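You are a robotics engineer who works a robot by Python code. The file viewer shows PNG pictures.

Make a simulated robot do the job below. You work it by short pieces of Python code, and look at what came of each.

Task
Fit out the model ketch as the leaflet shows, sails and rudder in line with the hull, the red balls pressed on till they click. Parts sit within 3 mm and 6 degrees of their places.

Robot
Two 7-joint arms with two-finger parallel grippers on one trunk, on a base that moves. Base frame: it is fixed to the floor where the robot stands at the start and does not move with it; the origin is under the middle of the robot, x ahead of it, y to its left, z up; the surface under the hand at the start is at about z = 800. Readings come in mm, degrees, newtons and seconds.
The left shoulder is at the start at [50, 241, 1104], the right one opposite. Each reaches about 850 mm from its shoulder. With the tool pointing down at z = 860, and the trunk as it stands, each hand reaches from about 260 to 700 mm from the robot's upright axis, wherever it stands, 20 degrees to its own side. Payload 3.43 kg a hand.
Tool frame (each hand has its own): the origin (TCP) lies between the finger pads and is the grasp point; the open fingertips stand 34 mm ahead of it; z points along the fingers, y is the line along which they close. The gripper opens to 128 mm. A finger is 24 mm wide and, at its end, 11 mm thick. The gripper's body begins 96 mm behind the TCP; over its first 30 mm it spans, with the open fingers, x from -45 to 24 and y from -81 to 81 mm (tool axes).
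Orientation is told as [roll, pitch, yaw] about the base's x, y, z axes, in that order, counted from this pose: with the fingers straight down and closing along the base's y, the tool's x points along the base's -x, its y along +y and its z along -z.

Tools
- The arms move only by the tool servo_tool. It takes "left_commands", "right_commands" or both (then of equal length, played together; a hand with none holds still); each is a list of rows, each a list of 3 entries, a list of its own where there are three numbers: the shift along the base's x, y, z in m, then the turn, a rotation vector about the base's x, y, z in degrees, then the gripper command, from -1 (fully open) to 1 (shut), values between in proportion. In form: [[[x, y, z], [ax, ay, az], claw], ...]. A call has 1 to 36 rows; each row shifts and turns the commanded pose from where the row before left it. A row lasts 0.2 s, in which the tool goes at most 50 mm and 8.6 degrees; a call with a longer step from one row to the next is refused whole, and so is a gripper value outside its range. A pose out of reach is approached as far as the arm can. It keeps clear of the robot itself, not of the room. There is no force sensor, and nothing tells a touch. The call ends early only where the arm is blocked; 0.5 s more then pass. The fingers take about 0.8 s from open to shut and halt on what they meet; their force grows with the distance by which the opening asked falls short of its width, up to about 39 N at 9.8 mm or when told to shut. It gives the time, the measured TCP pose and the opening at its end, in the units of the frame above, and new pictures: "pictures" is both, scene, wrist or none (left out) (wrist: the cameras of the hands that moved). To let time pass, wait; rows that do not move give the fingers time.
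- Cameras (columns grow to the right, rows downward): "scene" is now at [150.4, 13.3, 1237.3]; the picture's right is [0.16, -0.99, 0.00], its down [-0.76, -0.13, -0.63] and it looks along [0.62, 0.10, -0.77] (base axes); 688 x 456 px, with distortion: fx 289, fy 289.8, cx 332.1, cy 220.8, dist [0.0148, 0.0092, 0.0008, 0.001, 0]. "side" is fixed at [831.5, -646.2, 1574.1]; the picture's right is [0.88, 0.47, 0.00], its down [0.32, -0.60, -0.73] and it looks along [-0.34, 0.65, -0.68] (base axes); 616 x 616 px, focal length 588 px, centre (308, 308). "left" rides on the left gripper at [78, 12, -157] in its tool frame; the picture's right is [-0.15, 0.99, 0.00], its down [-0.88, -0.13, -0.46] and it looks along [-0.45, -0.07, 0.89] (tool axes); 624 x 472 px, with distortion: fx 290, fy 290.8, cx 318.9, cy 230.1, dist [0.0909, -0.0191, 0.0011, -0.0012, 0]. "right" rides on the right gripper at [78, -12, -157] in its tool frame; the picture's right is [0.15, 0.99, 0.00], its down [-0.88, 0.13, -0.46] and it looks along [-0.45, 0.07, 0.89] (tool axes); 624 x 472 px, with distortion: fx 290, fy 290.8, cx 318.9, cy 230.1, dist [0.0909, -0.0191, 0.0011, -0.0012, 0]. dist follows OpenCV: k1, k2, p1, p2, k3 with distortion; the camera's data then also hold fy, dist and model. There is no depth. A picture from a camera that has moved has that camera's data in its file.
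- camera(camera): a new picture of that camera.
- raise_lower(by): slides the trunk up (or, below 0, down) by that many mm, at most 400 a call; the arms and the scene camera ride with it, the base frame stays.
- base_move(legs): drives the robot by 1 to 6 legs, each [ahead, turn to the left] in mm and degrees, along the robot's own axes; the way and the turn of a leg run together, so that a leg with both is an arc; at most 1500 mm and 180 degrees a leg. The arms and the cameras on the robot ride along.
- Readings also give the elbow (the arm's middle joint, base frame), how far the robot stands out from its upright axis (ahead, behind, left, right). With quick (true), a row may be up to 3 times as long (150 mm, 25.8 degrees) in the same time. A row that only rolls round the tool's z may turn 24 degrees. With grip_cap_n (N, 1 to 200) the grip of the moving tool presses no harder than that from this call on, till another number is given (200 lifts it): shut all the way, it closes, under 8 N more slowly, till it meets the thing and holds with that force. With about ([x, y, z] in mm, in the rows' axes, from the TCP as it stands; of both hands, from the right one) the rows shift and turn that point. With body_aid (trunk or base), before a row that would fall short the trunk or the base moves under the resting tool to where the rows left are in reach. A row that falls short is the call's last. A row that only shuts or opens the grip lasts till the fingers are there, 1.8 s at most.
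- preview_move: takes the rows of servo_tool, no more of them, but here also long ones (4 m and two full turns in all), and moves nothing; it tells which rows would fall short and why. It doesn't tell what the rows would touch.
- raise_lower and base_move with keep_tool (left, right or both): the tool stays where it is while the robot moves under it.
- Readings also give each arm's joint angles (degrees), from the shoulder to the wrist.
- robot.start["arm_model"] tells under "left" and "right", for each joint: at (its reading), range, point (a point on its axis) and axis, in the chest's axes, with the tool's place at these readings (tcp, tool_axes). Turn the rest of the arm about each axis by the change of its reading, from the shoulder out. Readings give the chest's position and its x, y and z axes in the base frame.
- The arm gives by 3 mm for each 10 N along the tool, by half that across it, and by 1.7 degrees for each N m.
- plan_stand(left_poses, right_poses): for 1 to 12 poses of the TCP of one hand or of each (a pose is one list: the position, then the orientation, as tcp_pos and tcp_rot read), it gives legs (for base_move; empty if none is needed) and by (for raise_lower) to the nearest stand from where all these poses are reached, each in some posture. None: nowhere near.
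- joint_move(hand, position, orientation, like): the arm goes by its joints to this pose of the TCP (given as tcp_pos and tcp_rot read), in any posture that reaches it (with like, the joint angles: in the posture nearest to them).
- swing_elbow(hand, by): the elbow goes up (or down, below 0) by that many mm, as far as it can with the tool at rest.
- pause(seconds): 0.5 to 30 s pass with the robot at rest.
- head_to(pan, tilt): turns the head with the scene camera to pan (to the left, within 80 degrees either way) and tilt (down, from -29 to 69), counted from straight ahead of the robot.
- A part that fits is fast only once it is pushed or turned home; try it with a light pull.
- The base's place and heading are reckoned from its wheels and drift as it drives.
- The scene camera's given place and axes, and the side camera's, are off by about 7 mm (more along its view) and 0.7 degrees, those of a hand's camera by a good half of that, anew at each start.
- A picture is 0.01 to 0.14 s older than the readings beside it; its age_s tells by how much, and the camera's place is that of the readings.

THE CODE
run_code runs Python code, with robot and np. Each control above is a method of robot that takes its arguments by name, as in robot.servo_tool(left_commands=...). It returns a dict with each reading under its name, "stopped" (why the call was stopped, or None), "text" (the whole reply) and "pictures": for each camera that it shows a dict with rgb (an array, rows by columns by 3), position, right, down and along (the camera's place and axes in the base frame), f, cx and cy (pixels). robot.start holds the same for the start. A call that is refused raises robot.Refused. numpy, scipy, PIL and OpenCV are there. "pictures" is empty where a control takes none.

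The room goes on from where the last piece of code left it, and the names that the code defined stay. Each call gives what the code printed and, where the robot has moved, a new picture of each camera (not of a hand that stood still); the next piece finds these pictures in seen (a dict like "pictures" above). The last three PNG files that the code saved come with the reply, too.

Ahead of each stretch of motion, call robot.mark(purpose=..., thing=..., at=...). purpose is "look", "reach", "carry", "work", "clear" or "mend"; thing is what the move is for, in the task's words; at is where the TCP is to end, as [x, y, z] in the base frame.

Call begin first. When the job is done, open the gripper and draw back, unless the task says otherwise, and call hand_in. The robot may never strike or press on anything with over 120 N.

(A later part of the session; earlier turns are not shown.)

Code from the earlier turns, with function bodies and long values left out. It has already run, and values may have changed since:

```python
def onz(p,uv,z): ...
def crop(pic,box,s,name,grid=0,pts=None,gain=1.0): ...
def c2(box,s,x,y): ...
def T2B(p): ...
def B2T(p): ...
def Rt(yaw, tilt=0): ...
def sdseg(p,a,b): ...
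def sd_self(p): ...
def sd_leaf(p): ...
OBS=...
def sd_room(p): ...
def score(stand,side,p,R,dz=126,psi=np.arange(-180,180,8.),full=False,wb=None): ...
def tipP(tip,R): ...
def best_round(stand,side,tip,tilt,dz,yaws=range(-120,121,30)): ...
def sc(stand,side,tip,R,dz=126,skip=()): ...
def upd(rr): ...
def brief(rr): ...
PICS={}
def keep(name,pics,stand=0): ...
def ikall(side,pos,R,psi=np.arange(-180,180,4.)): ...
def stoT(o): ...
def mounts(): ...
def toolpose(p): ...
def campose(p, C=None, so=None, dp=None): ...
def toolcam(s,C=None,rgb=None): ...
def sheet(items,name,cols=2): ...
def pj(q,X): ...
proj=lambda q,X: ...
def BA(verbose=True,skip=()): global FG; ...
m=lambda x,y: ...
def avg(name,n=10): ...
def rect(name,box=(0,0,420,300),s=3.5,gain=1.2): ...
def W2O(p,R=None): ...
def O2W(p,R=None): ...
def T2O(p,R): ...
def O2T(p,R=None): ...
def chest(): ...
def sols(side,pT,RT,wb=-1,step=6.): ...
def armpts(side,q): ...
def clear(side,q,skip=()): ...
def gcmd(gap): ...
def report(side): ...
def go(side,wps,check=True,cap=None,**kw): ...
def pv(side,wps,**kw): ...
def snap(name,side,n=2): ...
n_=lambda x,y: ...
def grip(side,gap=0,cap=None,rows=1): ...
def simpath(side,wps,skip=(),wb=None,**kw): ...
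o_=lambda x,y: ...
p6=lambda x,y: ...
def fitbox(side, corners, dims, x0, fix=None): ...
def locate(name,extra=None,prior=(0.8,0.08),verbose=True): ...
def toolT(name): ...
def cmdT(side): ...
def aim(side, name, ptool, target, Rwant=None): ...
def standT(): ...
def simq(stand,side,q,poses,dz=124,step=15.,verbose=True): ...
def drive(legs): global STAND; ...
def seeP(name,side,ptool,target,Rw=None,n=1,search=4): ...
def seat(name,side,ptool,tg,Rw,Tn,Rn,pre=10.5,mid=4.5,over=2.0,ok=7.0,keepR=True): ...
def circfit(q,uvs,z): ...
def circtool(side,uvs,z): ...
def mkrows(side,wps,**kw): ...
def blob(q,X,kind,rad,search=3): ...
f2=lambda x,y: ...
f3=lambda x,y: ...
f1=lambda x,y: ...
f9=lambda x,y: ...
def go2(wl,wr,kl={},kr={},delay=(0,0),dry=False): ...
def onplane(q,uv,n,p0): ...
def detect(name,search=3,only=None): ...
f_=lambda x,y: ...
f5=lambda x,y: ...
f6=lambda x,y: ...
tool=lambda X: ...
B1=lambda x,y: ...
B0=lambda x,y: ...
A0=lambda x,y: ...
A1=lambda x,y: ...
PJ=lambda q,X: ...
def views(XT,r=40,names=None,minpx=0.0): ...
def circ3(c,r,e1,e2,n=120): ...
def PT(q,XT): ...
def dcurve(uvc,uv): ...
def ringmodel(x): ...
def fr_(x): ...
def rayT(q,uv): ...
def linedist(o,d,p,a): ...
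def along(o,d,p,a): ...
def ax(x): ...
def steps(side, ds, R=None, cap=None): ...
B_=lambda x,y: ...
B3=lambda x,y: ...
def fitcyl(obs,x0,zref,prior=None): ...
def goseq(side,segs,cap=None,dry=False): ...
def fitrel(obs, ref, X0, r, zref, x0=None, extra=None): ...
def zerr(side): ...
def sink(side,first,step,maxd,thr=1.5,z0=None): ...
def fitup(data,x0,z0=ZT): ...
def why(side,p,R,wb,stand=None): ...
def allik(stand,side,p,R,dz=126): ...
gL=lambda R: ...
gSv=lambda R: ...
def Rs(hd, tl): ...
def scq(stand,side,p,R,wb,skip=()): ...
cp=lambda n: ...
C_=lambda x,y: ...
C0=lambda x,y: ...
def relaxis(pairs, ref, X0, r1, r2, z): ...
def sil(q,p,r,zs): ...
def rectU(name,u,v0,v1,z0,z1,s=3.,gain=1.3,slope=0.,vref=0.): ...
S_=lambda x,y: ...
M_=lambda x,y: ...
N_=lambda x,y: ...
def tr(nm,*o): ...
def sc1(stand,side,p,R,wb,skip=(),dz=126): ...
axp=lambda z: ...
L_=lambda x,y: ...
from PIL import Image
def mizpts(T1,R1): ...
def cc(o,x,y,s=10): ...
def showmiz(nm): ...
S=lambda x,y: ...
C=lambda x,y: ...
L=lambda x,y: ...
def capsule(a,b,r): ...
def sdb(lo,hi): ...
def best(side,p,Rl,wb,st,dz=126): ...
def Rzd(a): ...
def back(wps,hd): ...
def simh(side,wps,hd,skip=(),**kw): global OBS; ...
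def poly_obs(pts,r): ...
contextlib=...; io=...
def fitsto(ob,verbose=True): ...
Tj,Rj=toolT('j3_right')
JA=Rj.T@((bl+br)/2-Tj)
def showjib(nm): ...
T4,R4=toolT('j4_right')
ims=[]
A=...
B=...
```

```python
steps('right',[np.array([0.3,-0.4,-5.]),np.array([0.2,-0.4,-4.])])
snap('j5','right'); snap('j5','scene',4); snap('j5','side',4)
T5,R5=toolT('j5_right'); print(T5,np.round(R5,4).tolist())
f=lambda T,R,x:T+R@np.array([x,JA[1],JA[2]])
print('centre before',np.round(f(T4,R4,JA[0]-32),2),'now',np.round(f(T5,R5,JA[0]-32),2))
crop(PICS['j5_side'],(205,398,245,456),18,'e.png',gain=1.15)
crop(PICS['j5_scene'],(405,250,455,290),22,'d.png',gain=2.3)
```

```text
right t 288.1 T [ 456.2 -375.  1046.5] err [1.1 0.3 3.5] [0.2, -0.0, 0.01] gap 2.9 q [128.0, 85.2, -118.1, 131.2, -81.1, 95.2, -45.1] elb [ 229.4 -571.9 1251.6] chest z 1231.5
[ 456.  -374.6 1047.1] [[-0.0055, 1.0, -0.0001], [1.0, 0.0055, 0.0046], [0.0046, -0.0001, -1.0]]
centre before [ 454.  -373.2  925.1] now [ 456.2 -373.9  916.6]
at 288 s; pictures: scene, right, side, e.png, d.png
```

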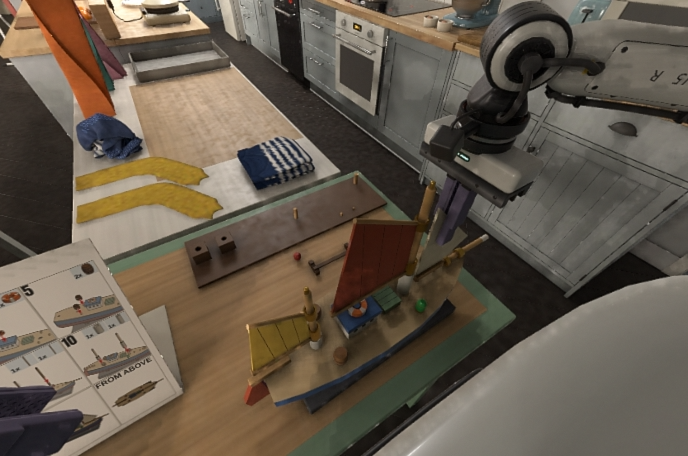

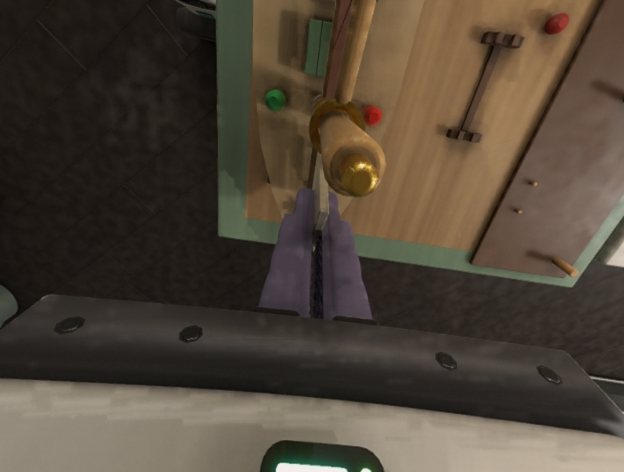

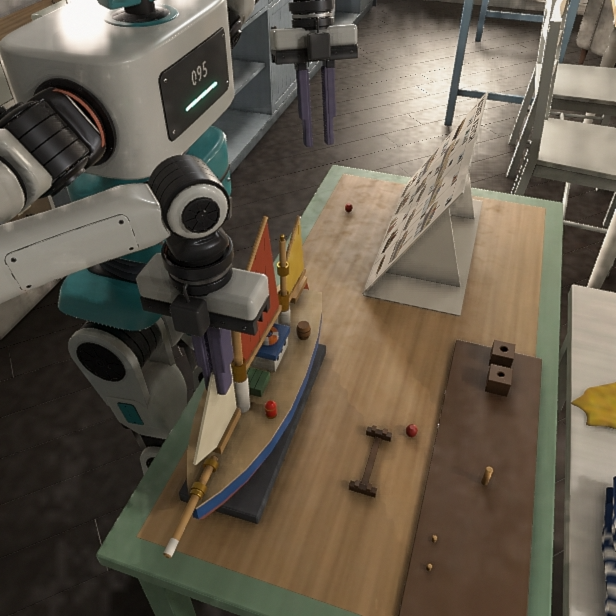

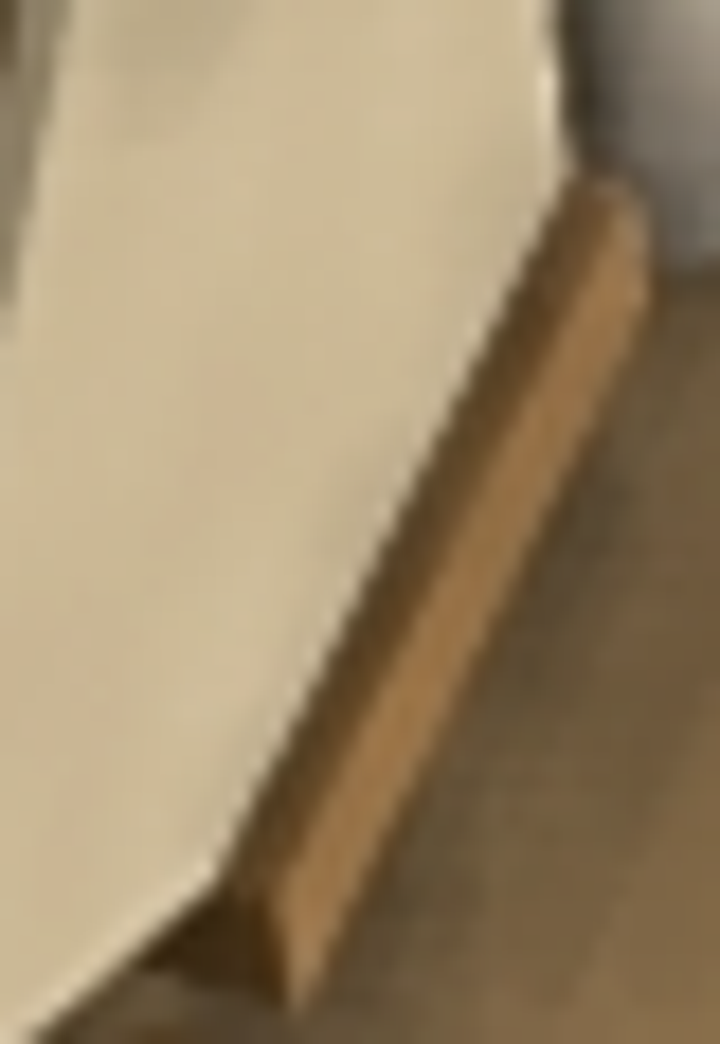

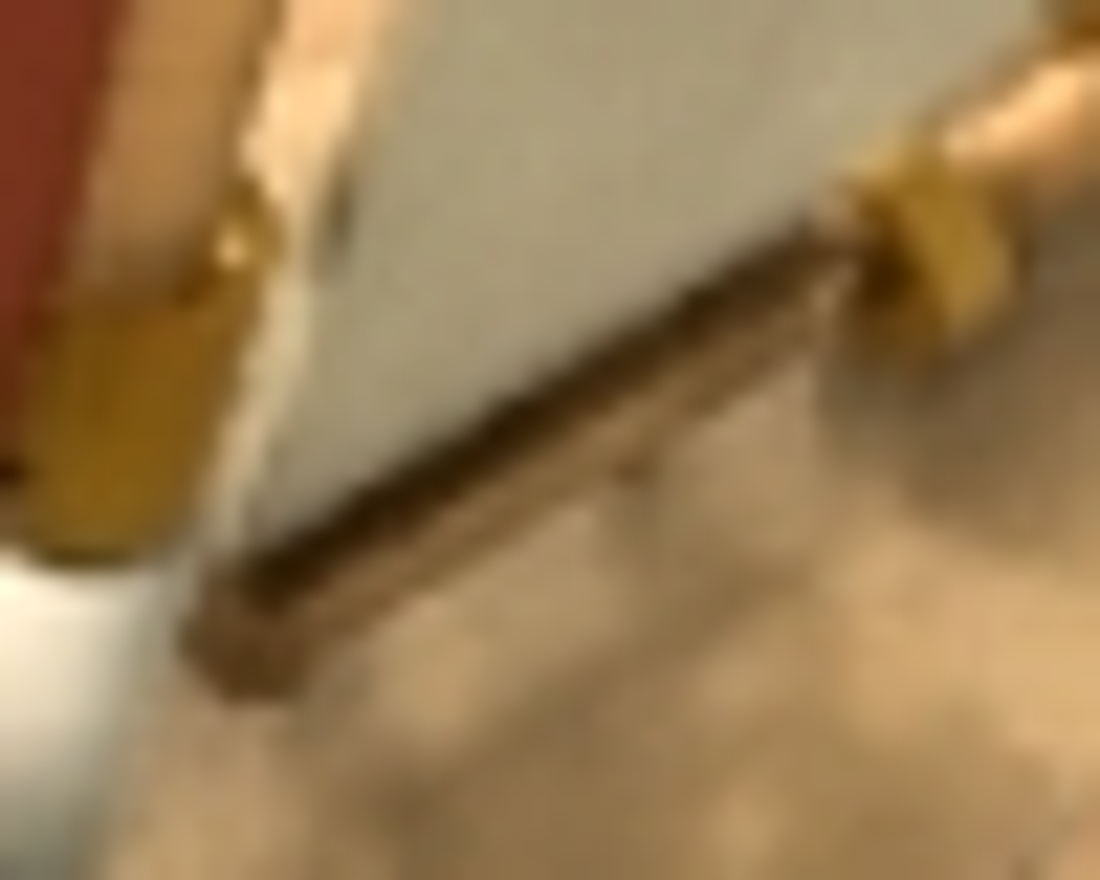

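```python
for nm,xy,z in [('front top',(272,895),932.5),('front bottom',(298,1014),918.5),('aft top',(626,182),932.5),('aft bottom',(652,290),918.5),('front bottom -u',(138,965),918.5)]:
    print(nm,np.round(B2T(onz(cp('j5_side'),c2((205,398),18,*xy),z)),1))
crop(PICS['j5_side'],(183,444,223,474),20,'e.png',gain=1.1)
crop(PICS['j5_scene'],(445,212,490,252),20,'d.png',gain=1.8)
```

```text
front top [ 462.2 -407.   932.5]
front bottom [ 462.9 -407.4  918.5]
aft top [ 461.9 -341.1  932.5]
aft bottom [ 462.5 -340.4  918.5]
front bottom -u [ 450.2 -407.1  918.5]
at 288 s; pictures: e.png, d.png
```

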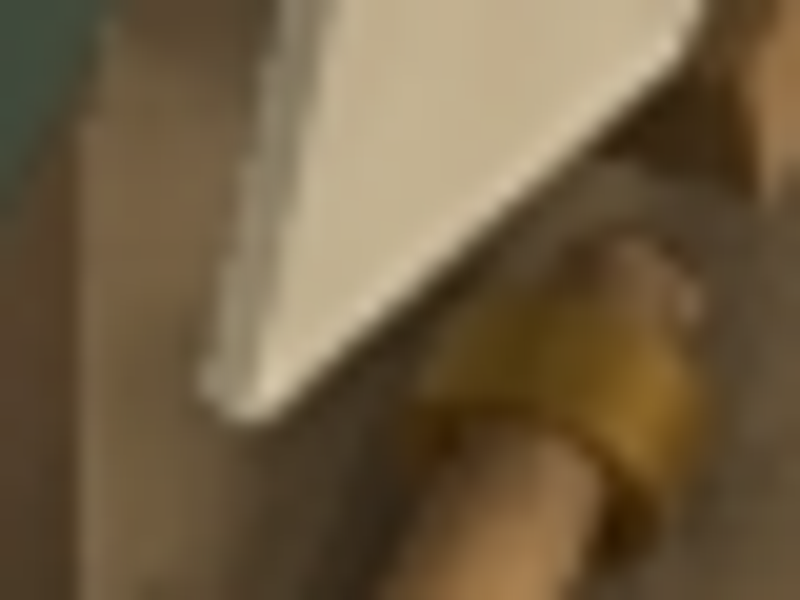

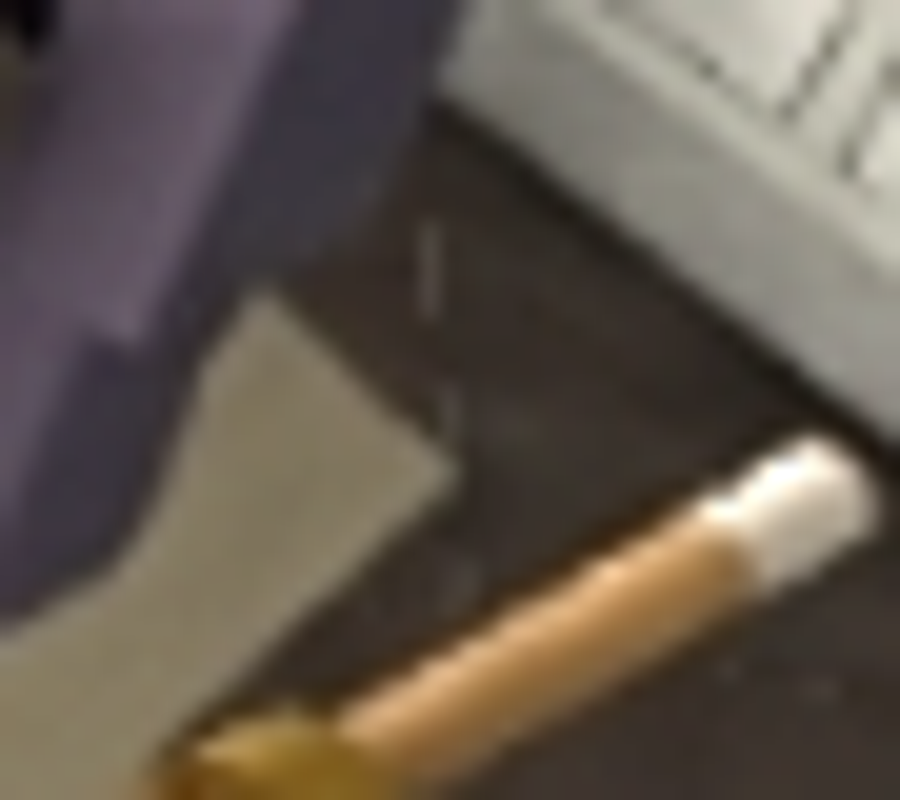

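```python
z0=zerr('right'); print(z0)
steps('right',[np.array([-0.6,-0.6,-2.]),np.array([0,0,-2.5]),np.array([0,0,-2.5]),np.array([0,0,-2.5])])
print(zerr('right'))
if zerr('right')-z0<1.5:
    steps('right',[np.array([0,0,-3.]),np.array([0,0,-2.5])])
    print(zerr('right'))
snap('j6','right'); snap('j6','scene',4); snap('j6','side',4)
T6,R6=toolT('j6_right'); print('centre',np.round(f(T6,R6,JA[0]-32),2))
q=cp('j6_side')
cs=np.array([[455+du,v,z] for du,v,z in [(7,-341.6,904.9),(7,-341.6,918.9),(7,-407.6,904.9),(7,-407.6,918.9),(-7,-407.6,904.9)]])
crop(PICS['j6_side'],(200,398,250,468),15,'e.png',gain=1.25,pts=PT(q,cs))
crop(PICS['j6_scene'],(400,245,455,295),20,'d.png',gain=2.3)
```

```text
3.500000000000682
right t 289.1 T [ 455.3 -375.6 1037.3] err [0.8 0.3 3.8] [0.3, -0.1, 0.01] gap 2.9 q [126.8, 85.8, -118.6, 131.6, -82.6, 94.1, -45.4] elb [ 228.9 -575.7 1245.7] chest z 1231.5
3.8000000000010914
right t 289.7 T [ 454.6 -375.2 1034. ] err [0.1 0.7 6. ] [0.2, -0.1, 0.01] gap 2.9 q [126.1, 85.8, -118.9, 131.7, -83.2, 93.4, -45.4] elb [ 227.7 -574.1 1251. ] chest z 1231.6
6.000000000001592
centre [ 455.3 -374.6  903.1]
at 290 s; pictures: scene, right, side, e.png, d.png
```

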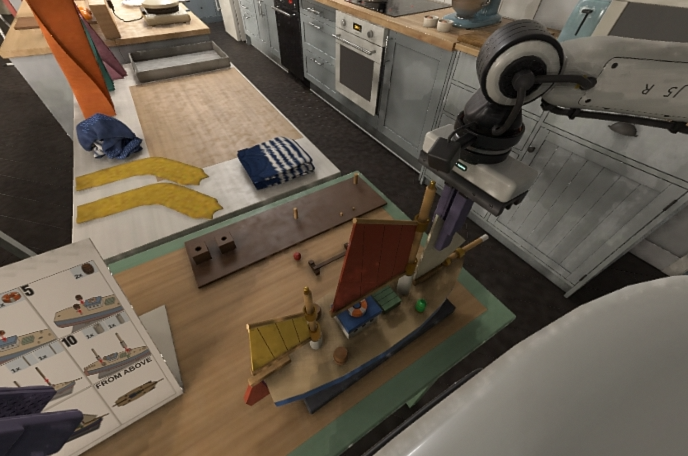

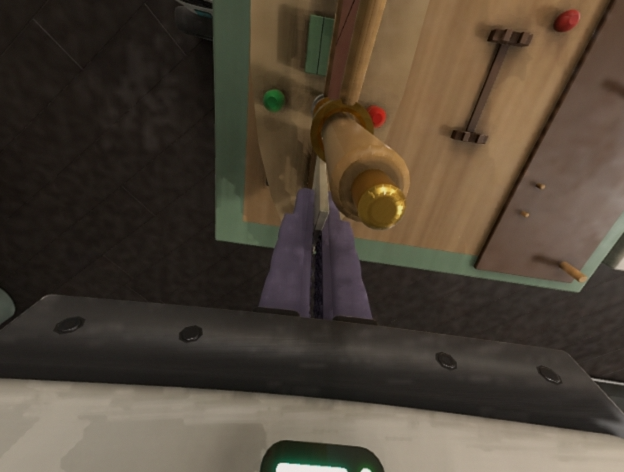

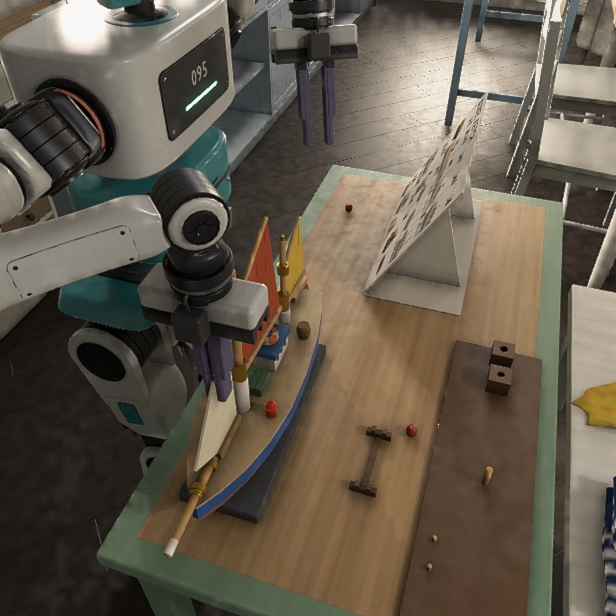

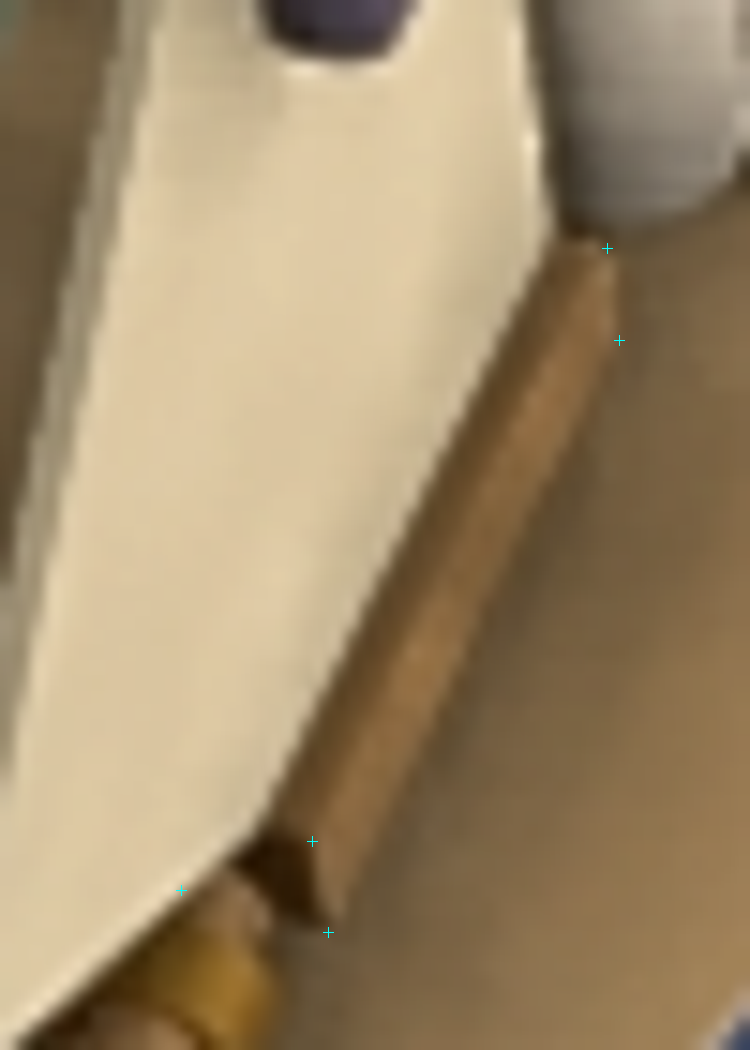

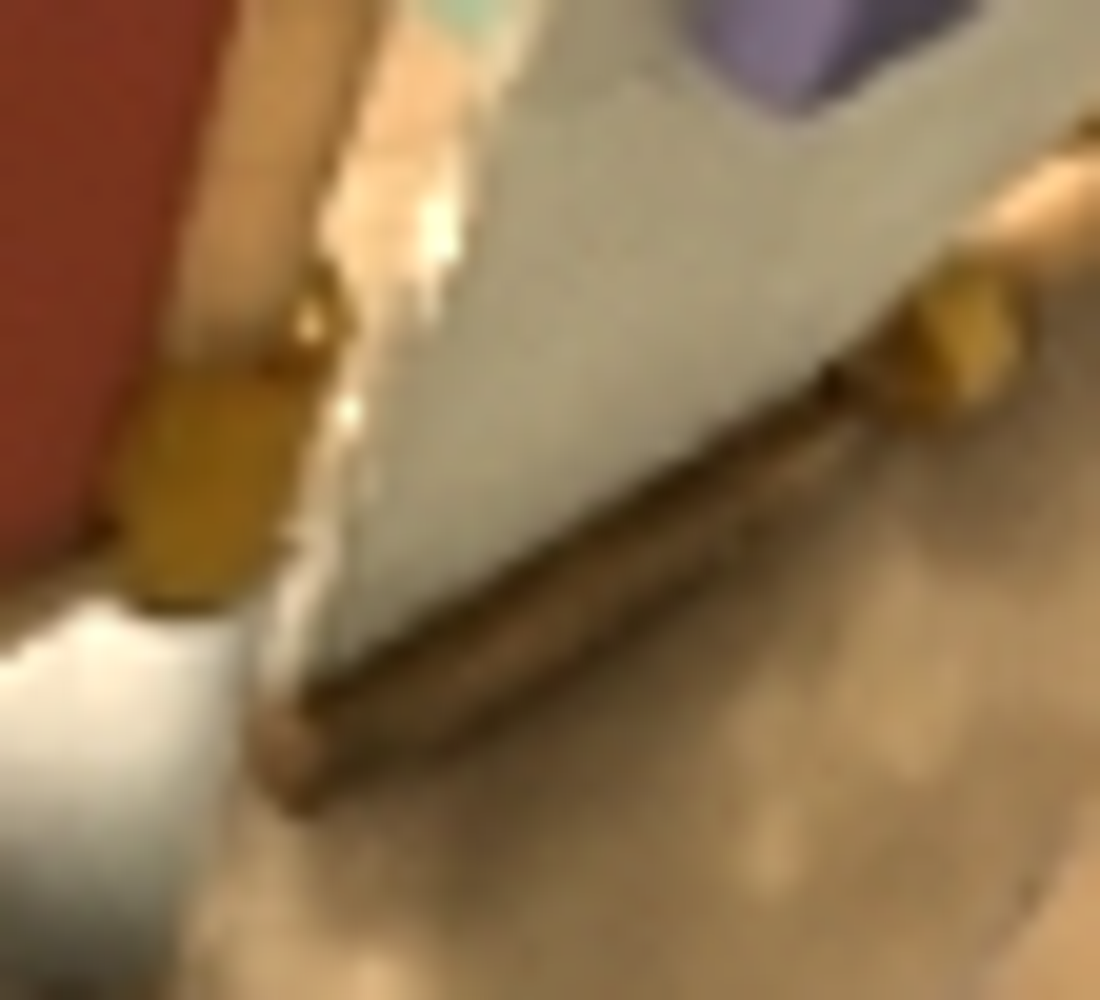

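```python
OBS['jib']=poly_obs([[455,-341.5,910],[455,-341.5,1085],[455.5,-458,955],[455,-407,910]],4)
for xy in [(207,67),(222,71),(239,74)]: pass
q=cp('j4_right')
for nm,uv in [('cradle aft block -u',(481,40)),('cradle aft block +u',(517,42)),('ball',(552,25))]:
    print(nm,np.round(B2T(onz(q,np.array(uv,float),810)),1))
Tc,Rc=cmdT('right')
for R,nm in [(Rt(-90),'v-90'),(Rt(-150),'v-150'),(Rt(-150,-8),'y-150 t-8'),(Rt(-120,-10),'y-120 t-10'),(Rt(-180),'v-180')]:
    w=[(Tc+[0,-3,45],Rc),(Tc+[10,-8,92],Rc),(np.array([570,-345,1115.]),Rt(-105)),(np.array([675,-240,980.]),R),(np.array([689,-216,890.]),R),(np.array([689,-216,834.]),R)]
    b=io.StringIO()
    with contextlib.redirect_stdout(b): simpath('right',w,skip=('table',),v=45)
    ls=b.getvalue().strip().split('\n')
    print(nm); print('\n'.join(ls if nm=='v-150' else ls[-1:]))
    print('   best',why('right',np.array([689,-216,836.]),R,1))
    print('   put',why('right',np.array([456,-311,1178.]),R,1))
```

```text
cradle aft block -u [ 620.1 -236.6  810. ]
cradle aft block +u [ 659.8 -233.8  810. ]
ball [ 689.  -215.4  810. ]
v-90
[ 689. -216.  834.] [  87.5   24.5 -118.6   69.3  -81.    61.6  -47.5] mastM 23
   best 28 {'jm': 43, 'cs': 82, 'cr': 29, 'hs': 90} q[95, 20, -133, 70, -68, 54, -50]
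   put 44 {'jm': 44, 'cs': 142, 'cr': 198, 'hs': 110} q[150, 66, -119, 123, -56, 100, -36]
v-150
[ 454.5 -377.4 1051.1] [ 134.5   85.  -123.9  130.8  -80.4   95.6  -45.6] mastM 36
[ 485.4 -376.2 1119. ] [ 135.7   76.4 -115.6  120.7  -71.5  101.2  -44. ] mastM 72
[ 568.1 -343.9 1111.6] [ 126.8   60.3 -115.   105.6  -71.2   92.8  -33.4] mastM 62
[ 606.9 -308.1 1067.6] [ 119.2   51.5 -116.   100.   -72.9   84.7  -16.1] mastM 76
[ 642.9 -272.1 1021.3] [ 113.2   41.8 -118.8   92.4  -73.    77.1   -0.1] mastM 107
[ 676.  -237.8  969.5] [ 105.3   32.7 -119.1   82.5  -73.8   71.8   13.3] mastM 84
[ 688.6 -216.7  881.5] [  95.2   25.7 -121.6   73.9  -76.1   63.4   13.1] mastM 46
[ 689.  -216.   837.7] [  89.6   23.9 -121.7   69.7  -78.2   60.2   12.3] mastM 27
[ 689. -216.  834.] [  89.1   23.7 -121.7   69.3  -78.3   59.9   12.2] mastM 26
   best 28 {'jm': 43, 'cs': 82, 'cr': 29, 'hs': 117} q[95, 20, -133, 70, -68, 54, 10]
   put 44 {'jm': 44, 'cs': 142, 'cr': 198, 'hs': 110} q[150, 66, -119, 123, -56, 100, 24]
y-150 t-8
[ 689. -216.  834.] [  90.6   29.2 -123.    78.7  -85.1   50.5   18.3] mastM 29
   best 36 {'jm': 38, 'cs': 90, 'cr': 37, 'hs': 103} q[97, 25, -134, 79, -75, 44, 16]
   put 48 {'jm': 49, 'cs': 148, 'cr': 199, 'hs': 110} q[149, 73, -113, 128, -60, 99, 25]
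y-120 t-10
[ 689. -216.  834.] [  87.3   32.  -117.7   76.4  -81.4   51.6  -18.9] mastM 33
   best 37 {'jm': 38, 'cs': 92, 'cr': 40, 'hs': 87} q[97, 27, -134, 77, -67, 43, -23]
   put 43 {'jm': 43, 'cs': 149, 'cr': 201, 'hs': 110} q[156, 74, -122, 126, -57, 96, -9]
v-180
[ 689. -216.  834.] [  89.9   23.2 -123.2   69.3  -77.    59.1   41.9] mastM 27
   best 28 {'jm': 43, 'cs': 82, 'cr': 29, 'hs': 127} q[95, 20, -133, 70, -68, 54, 40]
   put 44 {'jm': 44, 'cs': 142, 'cr': 198, 'hs': 110} q[150, 66, -119, 123, -56, 100, 54]
at 290 s; pictures: none, as the robot has not moved
```

```python
robot.mark(purpose='clear',thing='jib',at=W2O(T2B(Tc+[10,-8,92])).tolist())
grip('right',24)
Rb=Rt(-120)
up=[(Tc+[0,-3,45],Rc)]
way=[(Tc+[8,-8,94],Rc),(np.array([570,-345,1115.]),Rt(-100)),(np.array([672,-240,985.]),Rb),(np.array([688.8,-215.8,885.]),Rb)]
robot.mark(purpose='reach',thing='red ball',at=W2O(T2B(np.array([688.9,-215.9,837.]))).tolist())
goseq('right',[(up,dict(v=22)),(way,dict(v=40,gap=32))])
snap('b1','right'); snap('b1','scene'); snap('b1','side')
q=cp('b1_right'); uv=PT(q,np.array([[688.9,-215.9,809.5]]))[0]; print(uv)
o=(int(uv[0]-40),int(uv[1]-40)); print(o)
crop(PICS['b1_right'],(o[0],o[1],o[0]+80,o[1]+80),10,'b1_right.png',pts=[uv],gain=1.3)
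```

```text
right t 290.5 T [ 454.7 -375.3 1031.6] err [0.2 0.6 3.6] [0.3, -0.1, 0.01] gap 24.1 q [125.9, 85.9, -119.1, 131.8, -83.5, 93.2, -45.3] elb [ 227.7 -574.1 1251. ] chest z 1231.5
right t 294.5 T [ 687.8 -214.1  889.3] err [-1.   1.7  4.3] [-0.15, -0.26, 0.28] gap 31.9 q [96.1, 26.1, -121.5, 75.5, -76.7, 63.8, -16.0] elb [ 477. -394. 1252.] chest z 1231.5
[316.9 186.2]
(276, 146)
at 295 s; pictures: scene, right, side, b1_right.png
```

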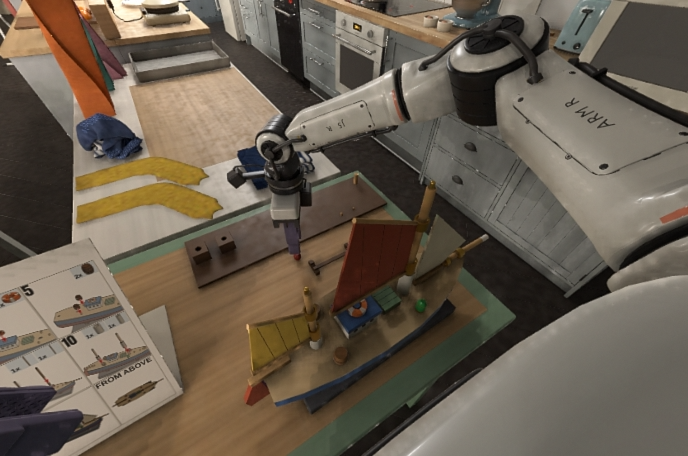

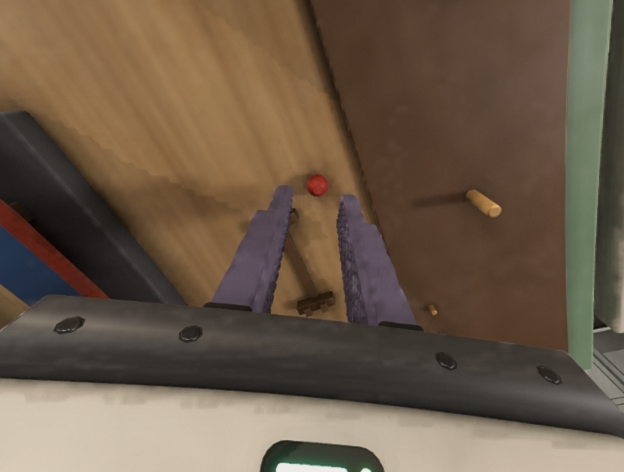

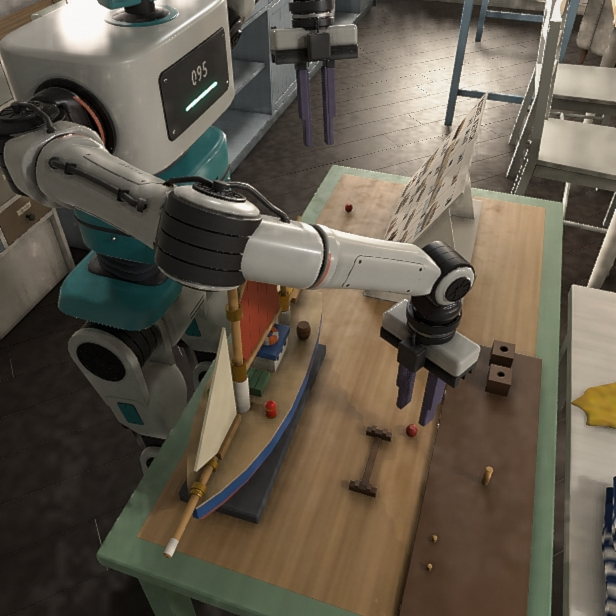

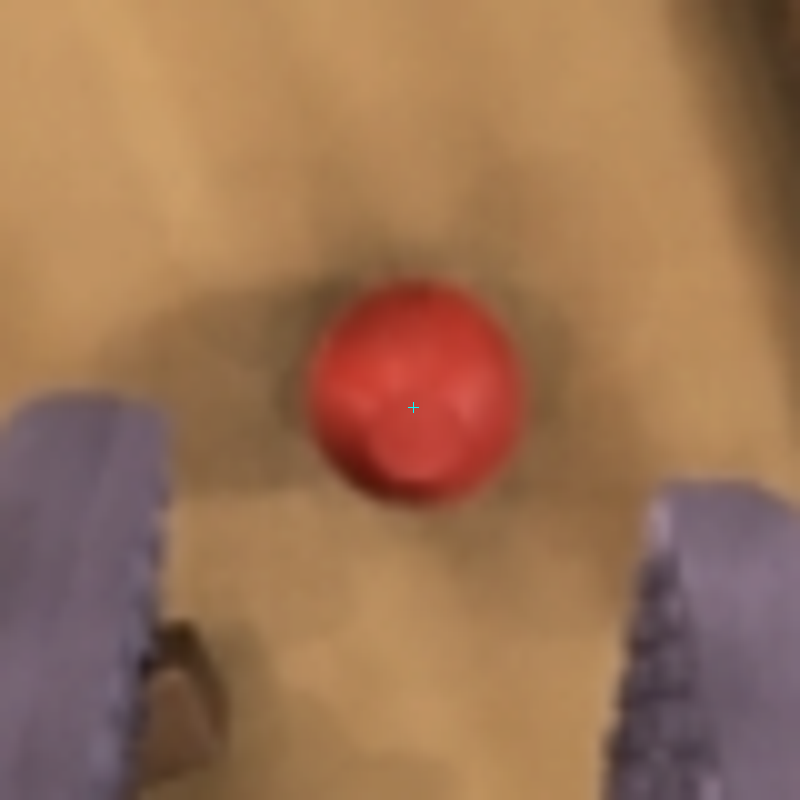

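```python
q=cp('b1_right')
bc=B2T(onz(q,c2(o,10,415,392),809.5)); bt=B2T(onz(q,c2(o,10,415,440),818.5)); print(bc,bt)
crop(PICS['b1_side'],(397,415,427,445),16,'a.png',gain=1.5)
T,R=toolT('b1_right'); print(T)
Tc,Rc=cmdT('right'); e=T-Tc; print(e)
tgt=np.array([bc[0]-e[0]*0.6,bc[1]-e[1]*0.6,838.0-4.0])
go('right',[(tgt,Rb)],v=16,gap=28)
snap('b2','right'); snap('b2','scene'); snap('b2','side')
T,R=toolT('b2_right'); print(T)
q=cp('b2_right'); uv=PT(q,np.array([bc,T+R@[0,0,28.]])); print(uv)
o=(int(uv[0][0]-40),int(uv[0][1]-40)); print(o)
crop(PICS['b2_right'],(o[0],o[1],o[0]+80,o[1]+80),10,'b2_right.png',pts=uv,gain=1.3)
crop(PICS['b2_side'],(380,390,450,460),10,'b2_side.png',gain=1.5)
```

```text
[ 689.5 -214.7  809.5] [ 689.1 -215.7  818.5]
[ 688.  -214.2  888.5]
[-0.8  1.6  3.5]
right t 295.9 T [ 689.4 -215.4  836.7] err [-0.5  0.3  2.7] [-0.15, -0.26, 0.28] gap 28.0 q [90.6, 23.4, -123.7, 70.5, -77.4, 58.9, -17.4] elb [ 481.  -376.7 1226.5] chest z 1231.5
[ 688.8 -215.5  836.9]
[[315.2 208. ]
 [314.9 209. ]]
(275, 168)
at 296 s; pictures: scene, right, side, a.png, b2_right.png, b2_side.png
```

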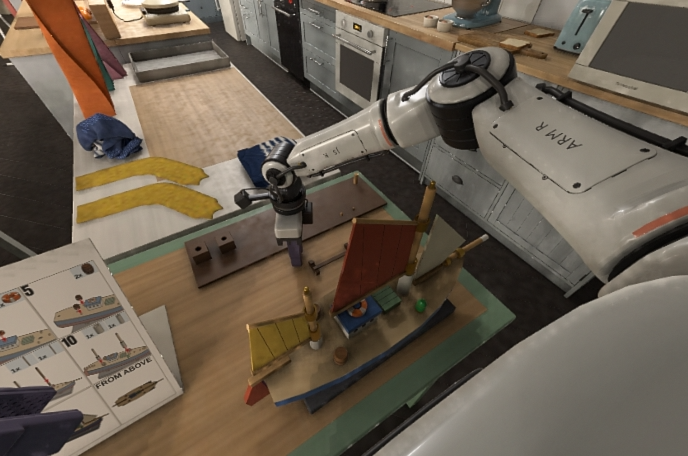

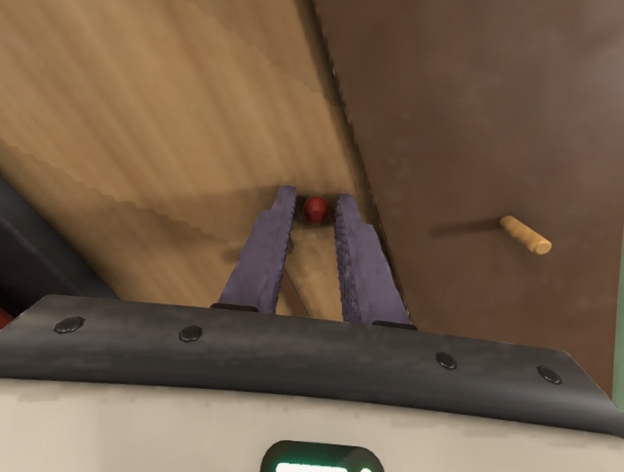

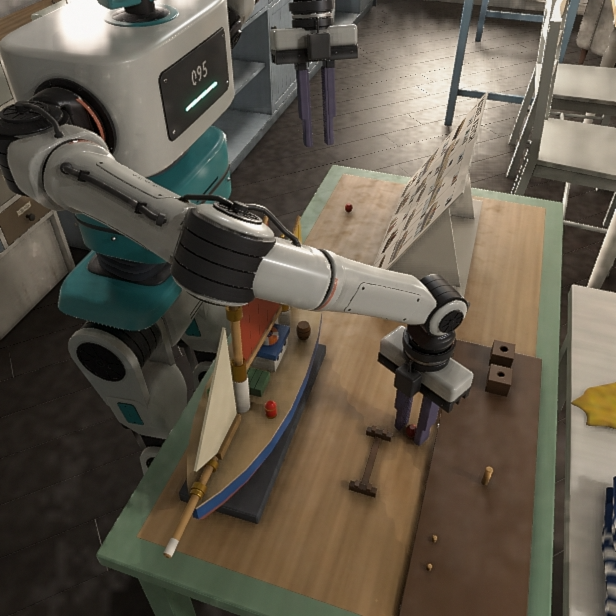

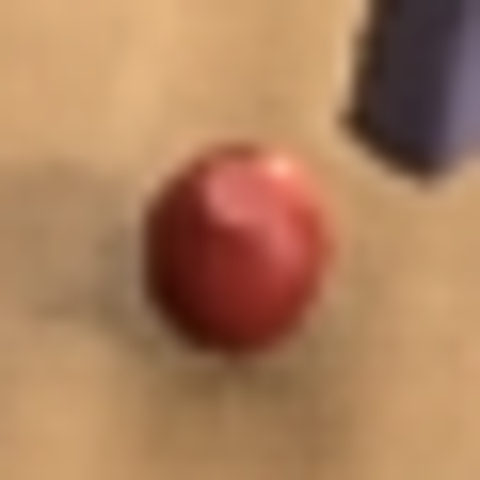

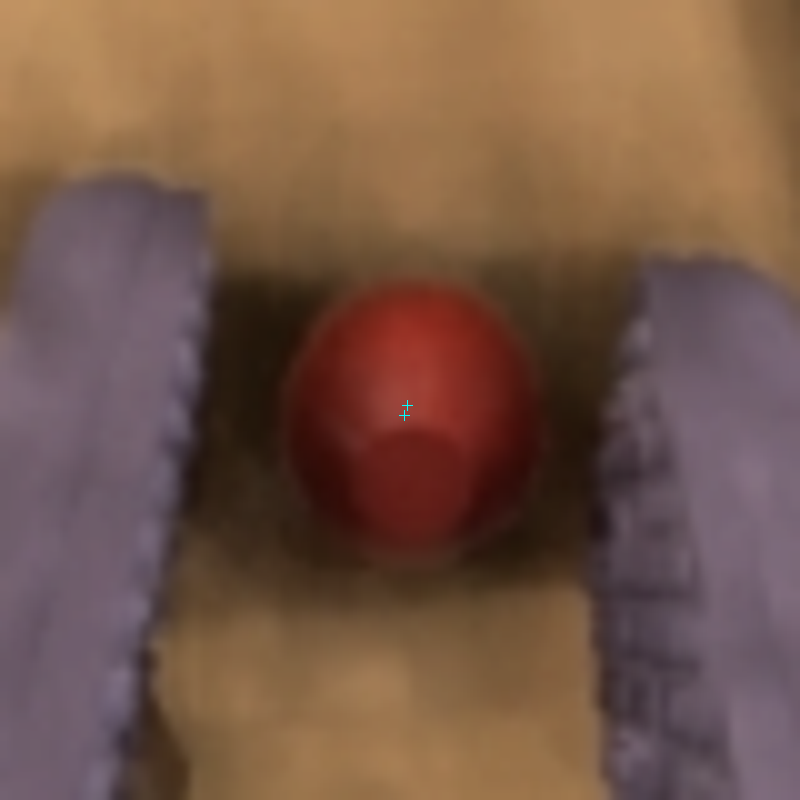

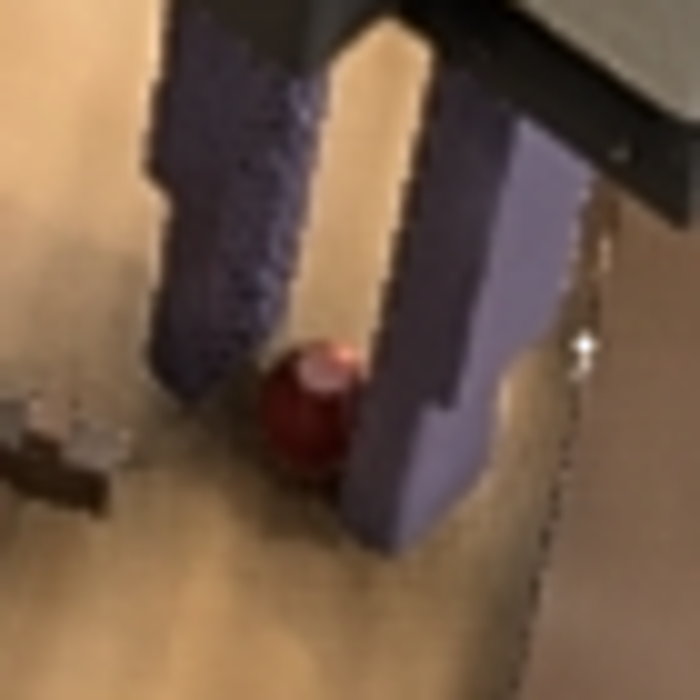

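```python
grip('right',0,cap=39)
snap('b3','right',3); snap('b3','side')
Tb,Rb_=toolT('b3_right'); print(Tb,np.round(Rb_,4).tolist())
crop(PICS['b3_right'],(275,168,355,248),10,'b3_right.png',gain=1.6)
# main pin from the close hand pictures taken while the jib was set
ims=[]
for n,c0 in [('j4_right',(361,170)),('j5_right',(360,178)),('j6_right',(380,205))]:
    o_=(c0[0]-40,c0[1]-40); crop(PICS[n],(o_[0],o_[1],o_[0]+80,o_[1]+80),6,'t.png',gain=1.2); ims.append(Image.open('t.png').copy()); print(n,o_)
crop(PICS['b1_scene'],(411,170,451,210),12,'t.png',gain=1.5); ims.append(Image.open('t.png').copy())
crop(PICS['j0_side'],(211,255,251,295),12,'t.png',gain=1.3); ims.append(Image.open('t.png').copy())
sheet(ims,'pins.png',3)
```

```text
right t 296.7 T [ 689.5 -215.7  836.8] err [-0.5  0.   2.8] [-0.15, -0.26, -0.22] gap 16.7 q [90.6, 23.5, -123.7, 70.6, -77.4, 58.9, -16.9] elb [ 481.  -376.7 1226.5] chest z 1231.5
[ 688.5 -216.3  837.3] [[0.5028, 0.8644, 0.0047], [0.8644, -0.5028, -0.0028], [-0.0, 0.0055, -1.0]]
j4_right (321, 130)
j5_right (320, 138)
j6_right (340, 165)
at 297 s; pictures: scene, right, side, b3_right.png, t.png, pins.png
```

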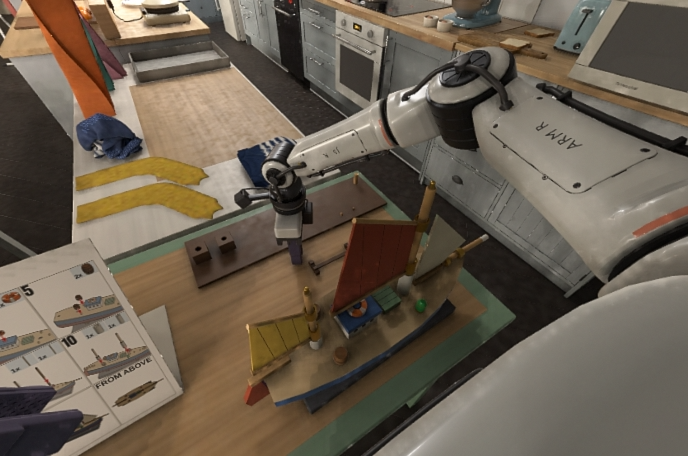

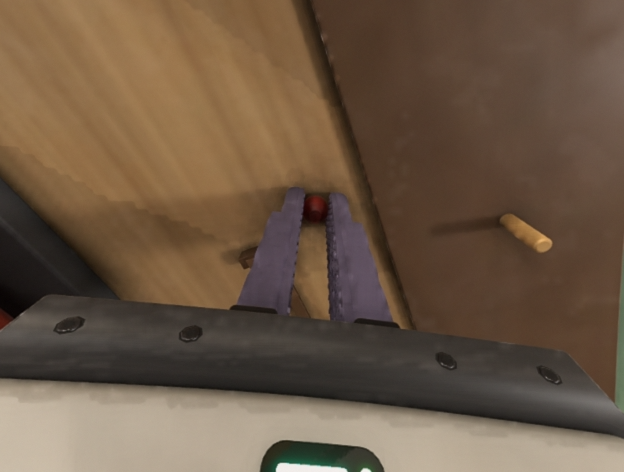

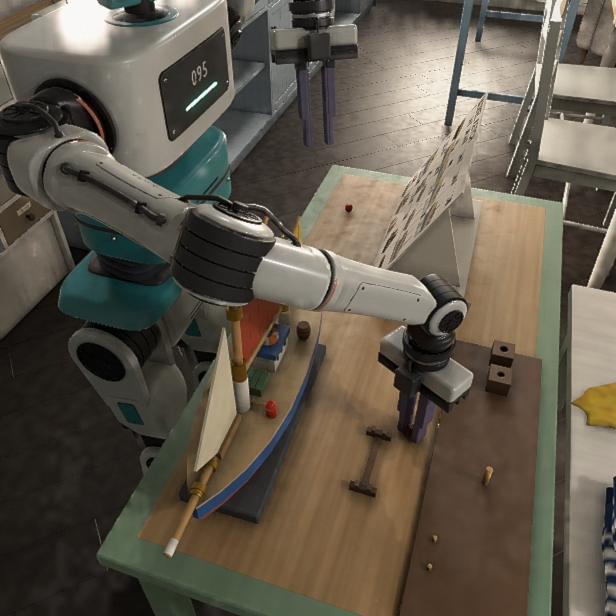

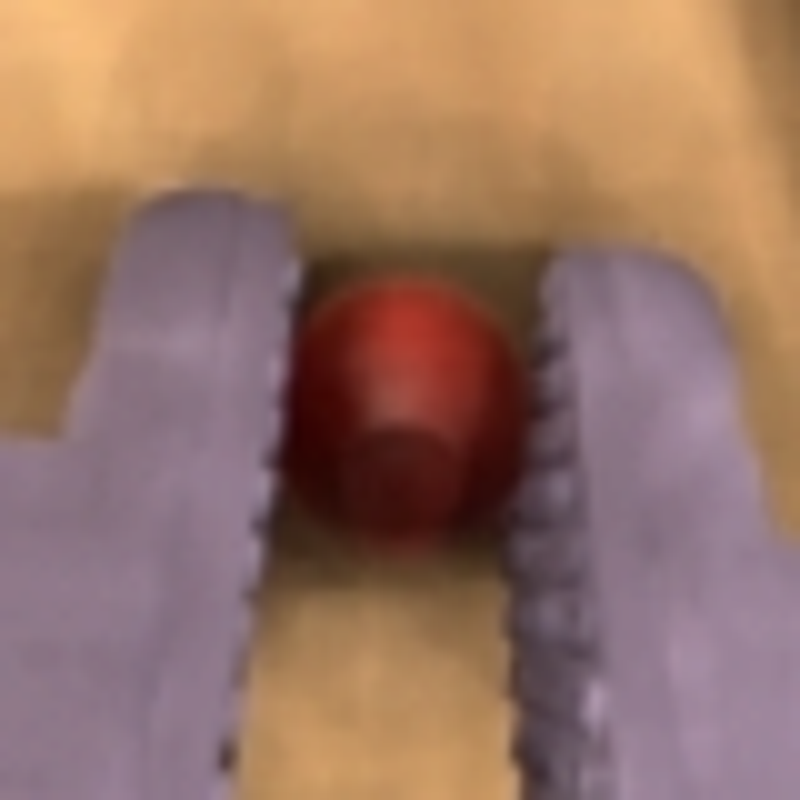

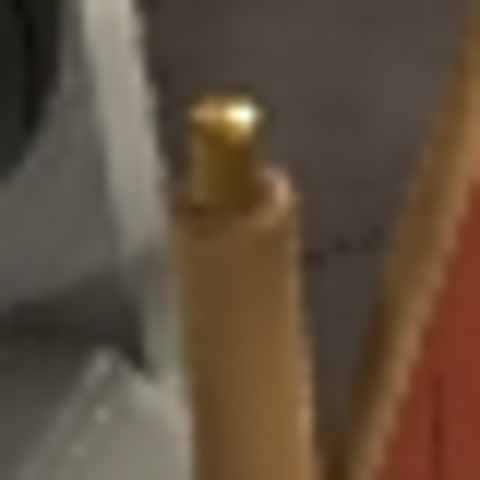

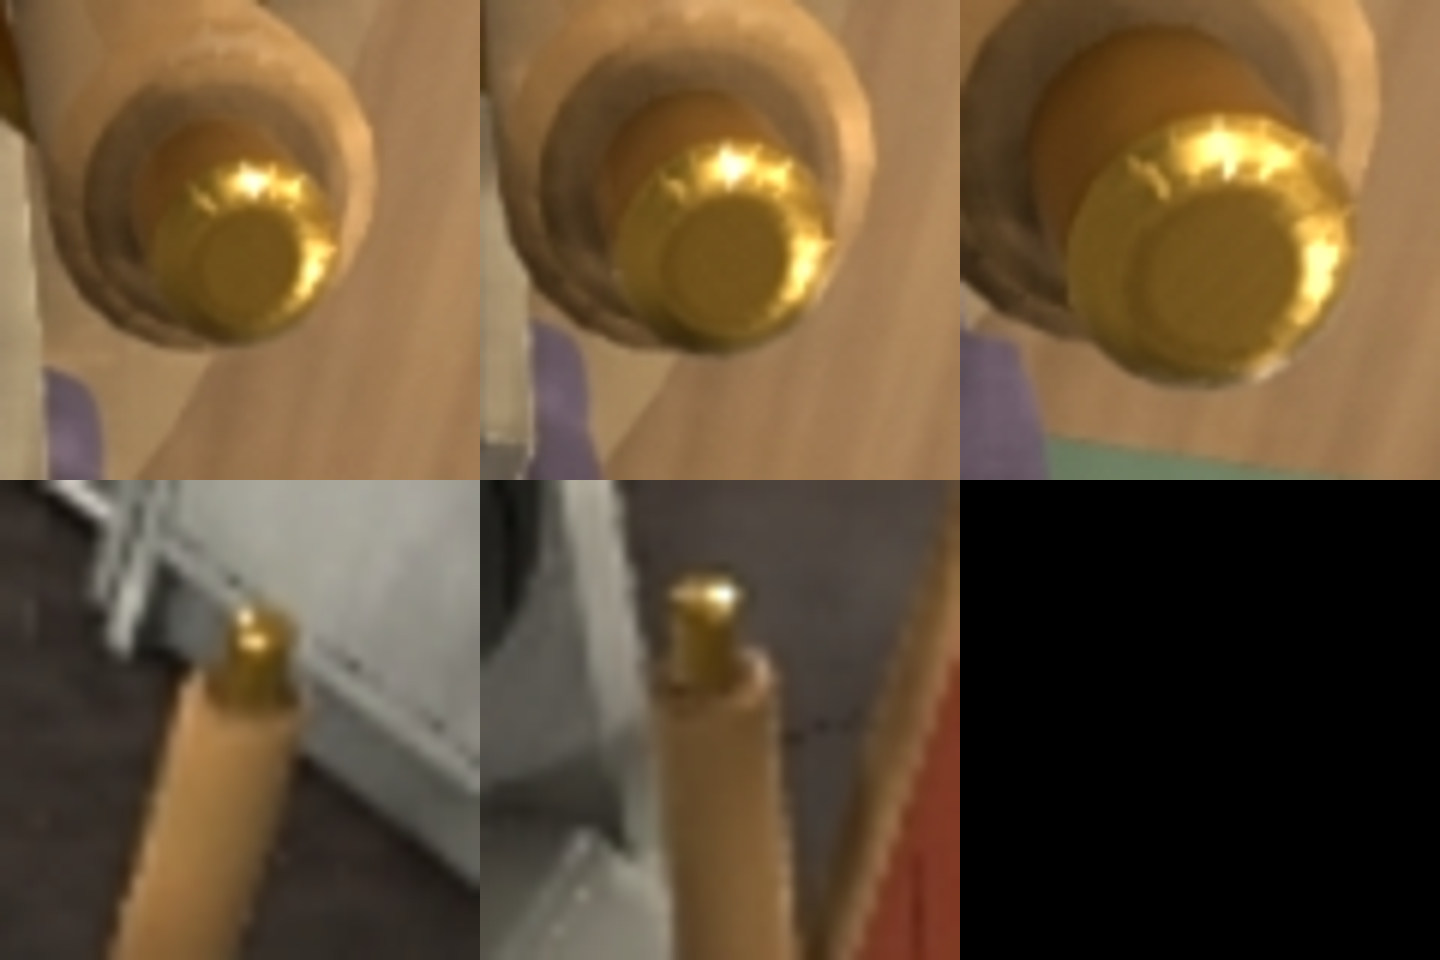

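```python
Pm=tr('main pin',('j4_right',c2((321,130),6,250,265)),('j5_right',c2((320,138),6,247,255)),('j6_right',c2((340,165),6,264,268)),('b1_scene',c2((411,170),12,263,140)),('j0_side',c2((211,255),12,225,110)))
for n,uv in [('j4_right',c2((321,130),6,250,265)),('j5_right',c2((320,138),6,247,255)),('j6_right',c2((340,165),6,264,268)),('b1_scene',c2((411,170),12,263,140)),('j0_side',c2((211,255),12,225,110))]:
    print(n,np.round(B2T(onz(cp(n),uv,1155.5)),1))
q=cp('b3_right')
bc=B2T(onz(q,c2((275,168),10,407,415),810.3)); bt=B2T(onz(q,c2((275,168),10,403,484),820.0))
BC=Rb_.T@(bc-Tb); print('ball centre in tool',np.round(BC,2),'top',np.round(Rb_.T@(bt-Tb),2))
from scipy.spatial.transform import Rotation as Rot
lean=np.array([456.5-454.75,-311+319.45,250.]); lean/=np.linalg.norm(lean)
def align(ax):
    c=np.cross([0,0,1.],ax); return Rot.from_rotvec(c/np.linalg.norm(c)*np.arcsin(np.linalg.norm(c))).as_matrix()
Rput=align(lean)@Rt(-65)
pin=np.array([456.5,-311,1155.5])
hover=pin+lean*(12+10)-Rput@BC; print(hover)
Tc,Rc=cmdT('right')
lift=[(Tc+[0,0,40],Rc)]
carry=[(np.array([672,-245,1010.]),Rt(-112)),(np.array([590,-305,1190.]),Rt(-85)),(np.array([500,-311,1222.]),Rput),(hover-[-0.3,0.8,3.5],Rput)]
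simpath('right',lift+carry,skip=('table',))
goseq('right',[(lift,dict(v=25)),(carry,dict(v=40))],dry=True)
```

```text
main pin [ 455.7 -310.7 1156.3] [0.8 0.1 0.4 0.4 0.6]
j4_right [ 455.3 -311.4 1155.5]
j5_right [ 456.  -311.  1155.5]
j6_right [ 455.6 -310.8 1155.5]
b1_scene [ 456.7 -311.4 1155.5]
j0_side [ 455.8 -309.4 1155.5]
ball centre in tool [ 0.5  0.1 27. ] top [-0.2  0.1 17.3]
[ 456.9 -309.8 1204.5]
[ 689.9 -215.7  854. ] [  92.5   24.  -123.2   71.2  -76.1   60.6  -17.7] mastM 35
[ 682.3 -228.3  932.3] [ 101.2   29.8 -120.4   79.4  -74.9   68.   -19.9] mastM 68
[ 670.3 -245.5 1009.3] [ 109.6   35.  -117.7   84.6  -72.1   76.1  -25. ] mastM 103
[ 640.3 -268.2 1079.7] [ 118.9   41.4 -116.4   91.2  -68.8   83.6  -35.3] mastM 110
[ 608.5 -291.5 1149.4] [ 125.8   47.1 -111.6   94.3  -66.1   93.9  -46. ] mastM 115
[ 561.9 -306.9 1200. ] [ 131.4   52.4 -106.7   99.6  -63.1  103.   -55.4] mastM 138
[ 494.  -310.7 1216.6] [ 136.9   59.  -103.2  111.4  -58.4  108.3  -61.4] mastM 149
[ 460.1 -310.6 1202.4] [ 139.    63.6 -103.4  119.7  -56.5  107.7  -57.4] mastM 134
[ 457.2 -310.6 1201. ] [ 139.4   64.  -103.7  120.4  -56.3  107.5  -57.1] mastM 133
19 NOT MOVED every row is in reach
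at 297 s; pictures: scene, side
```

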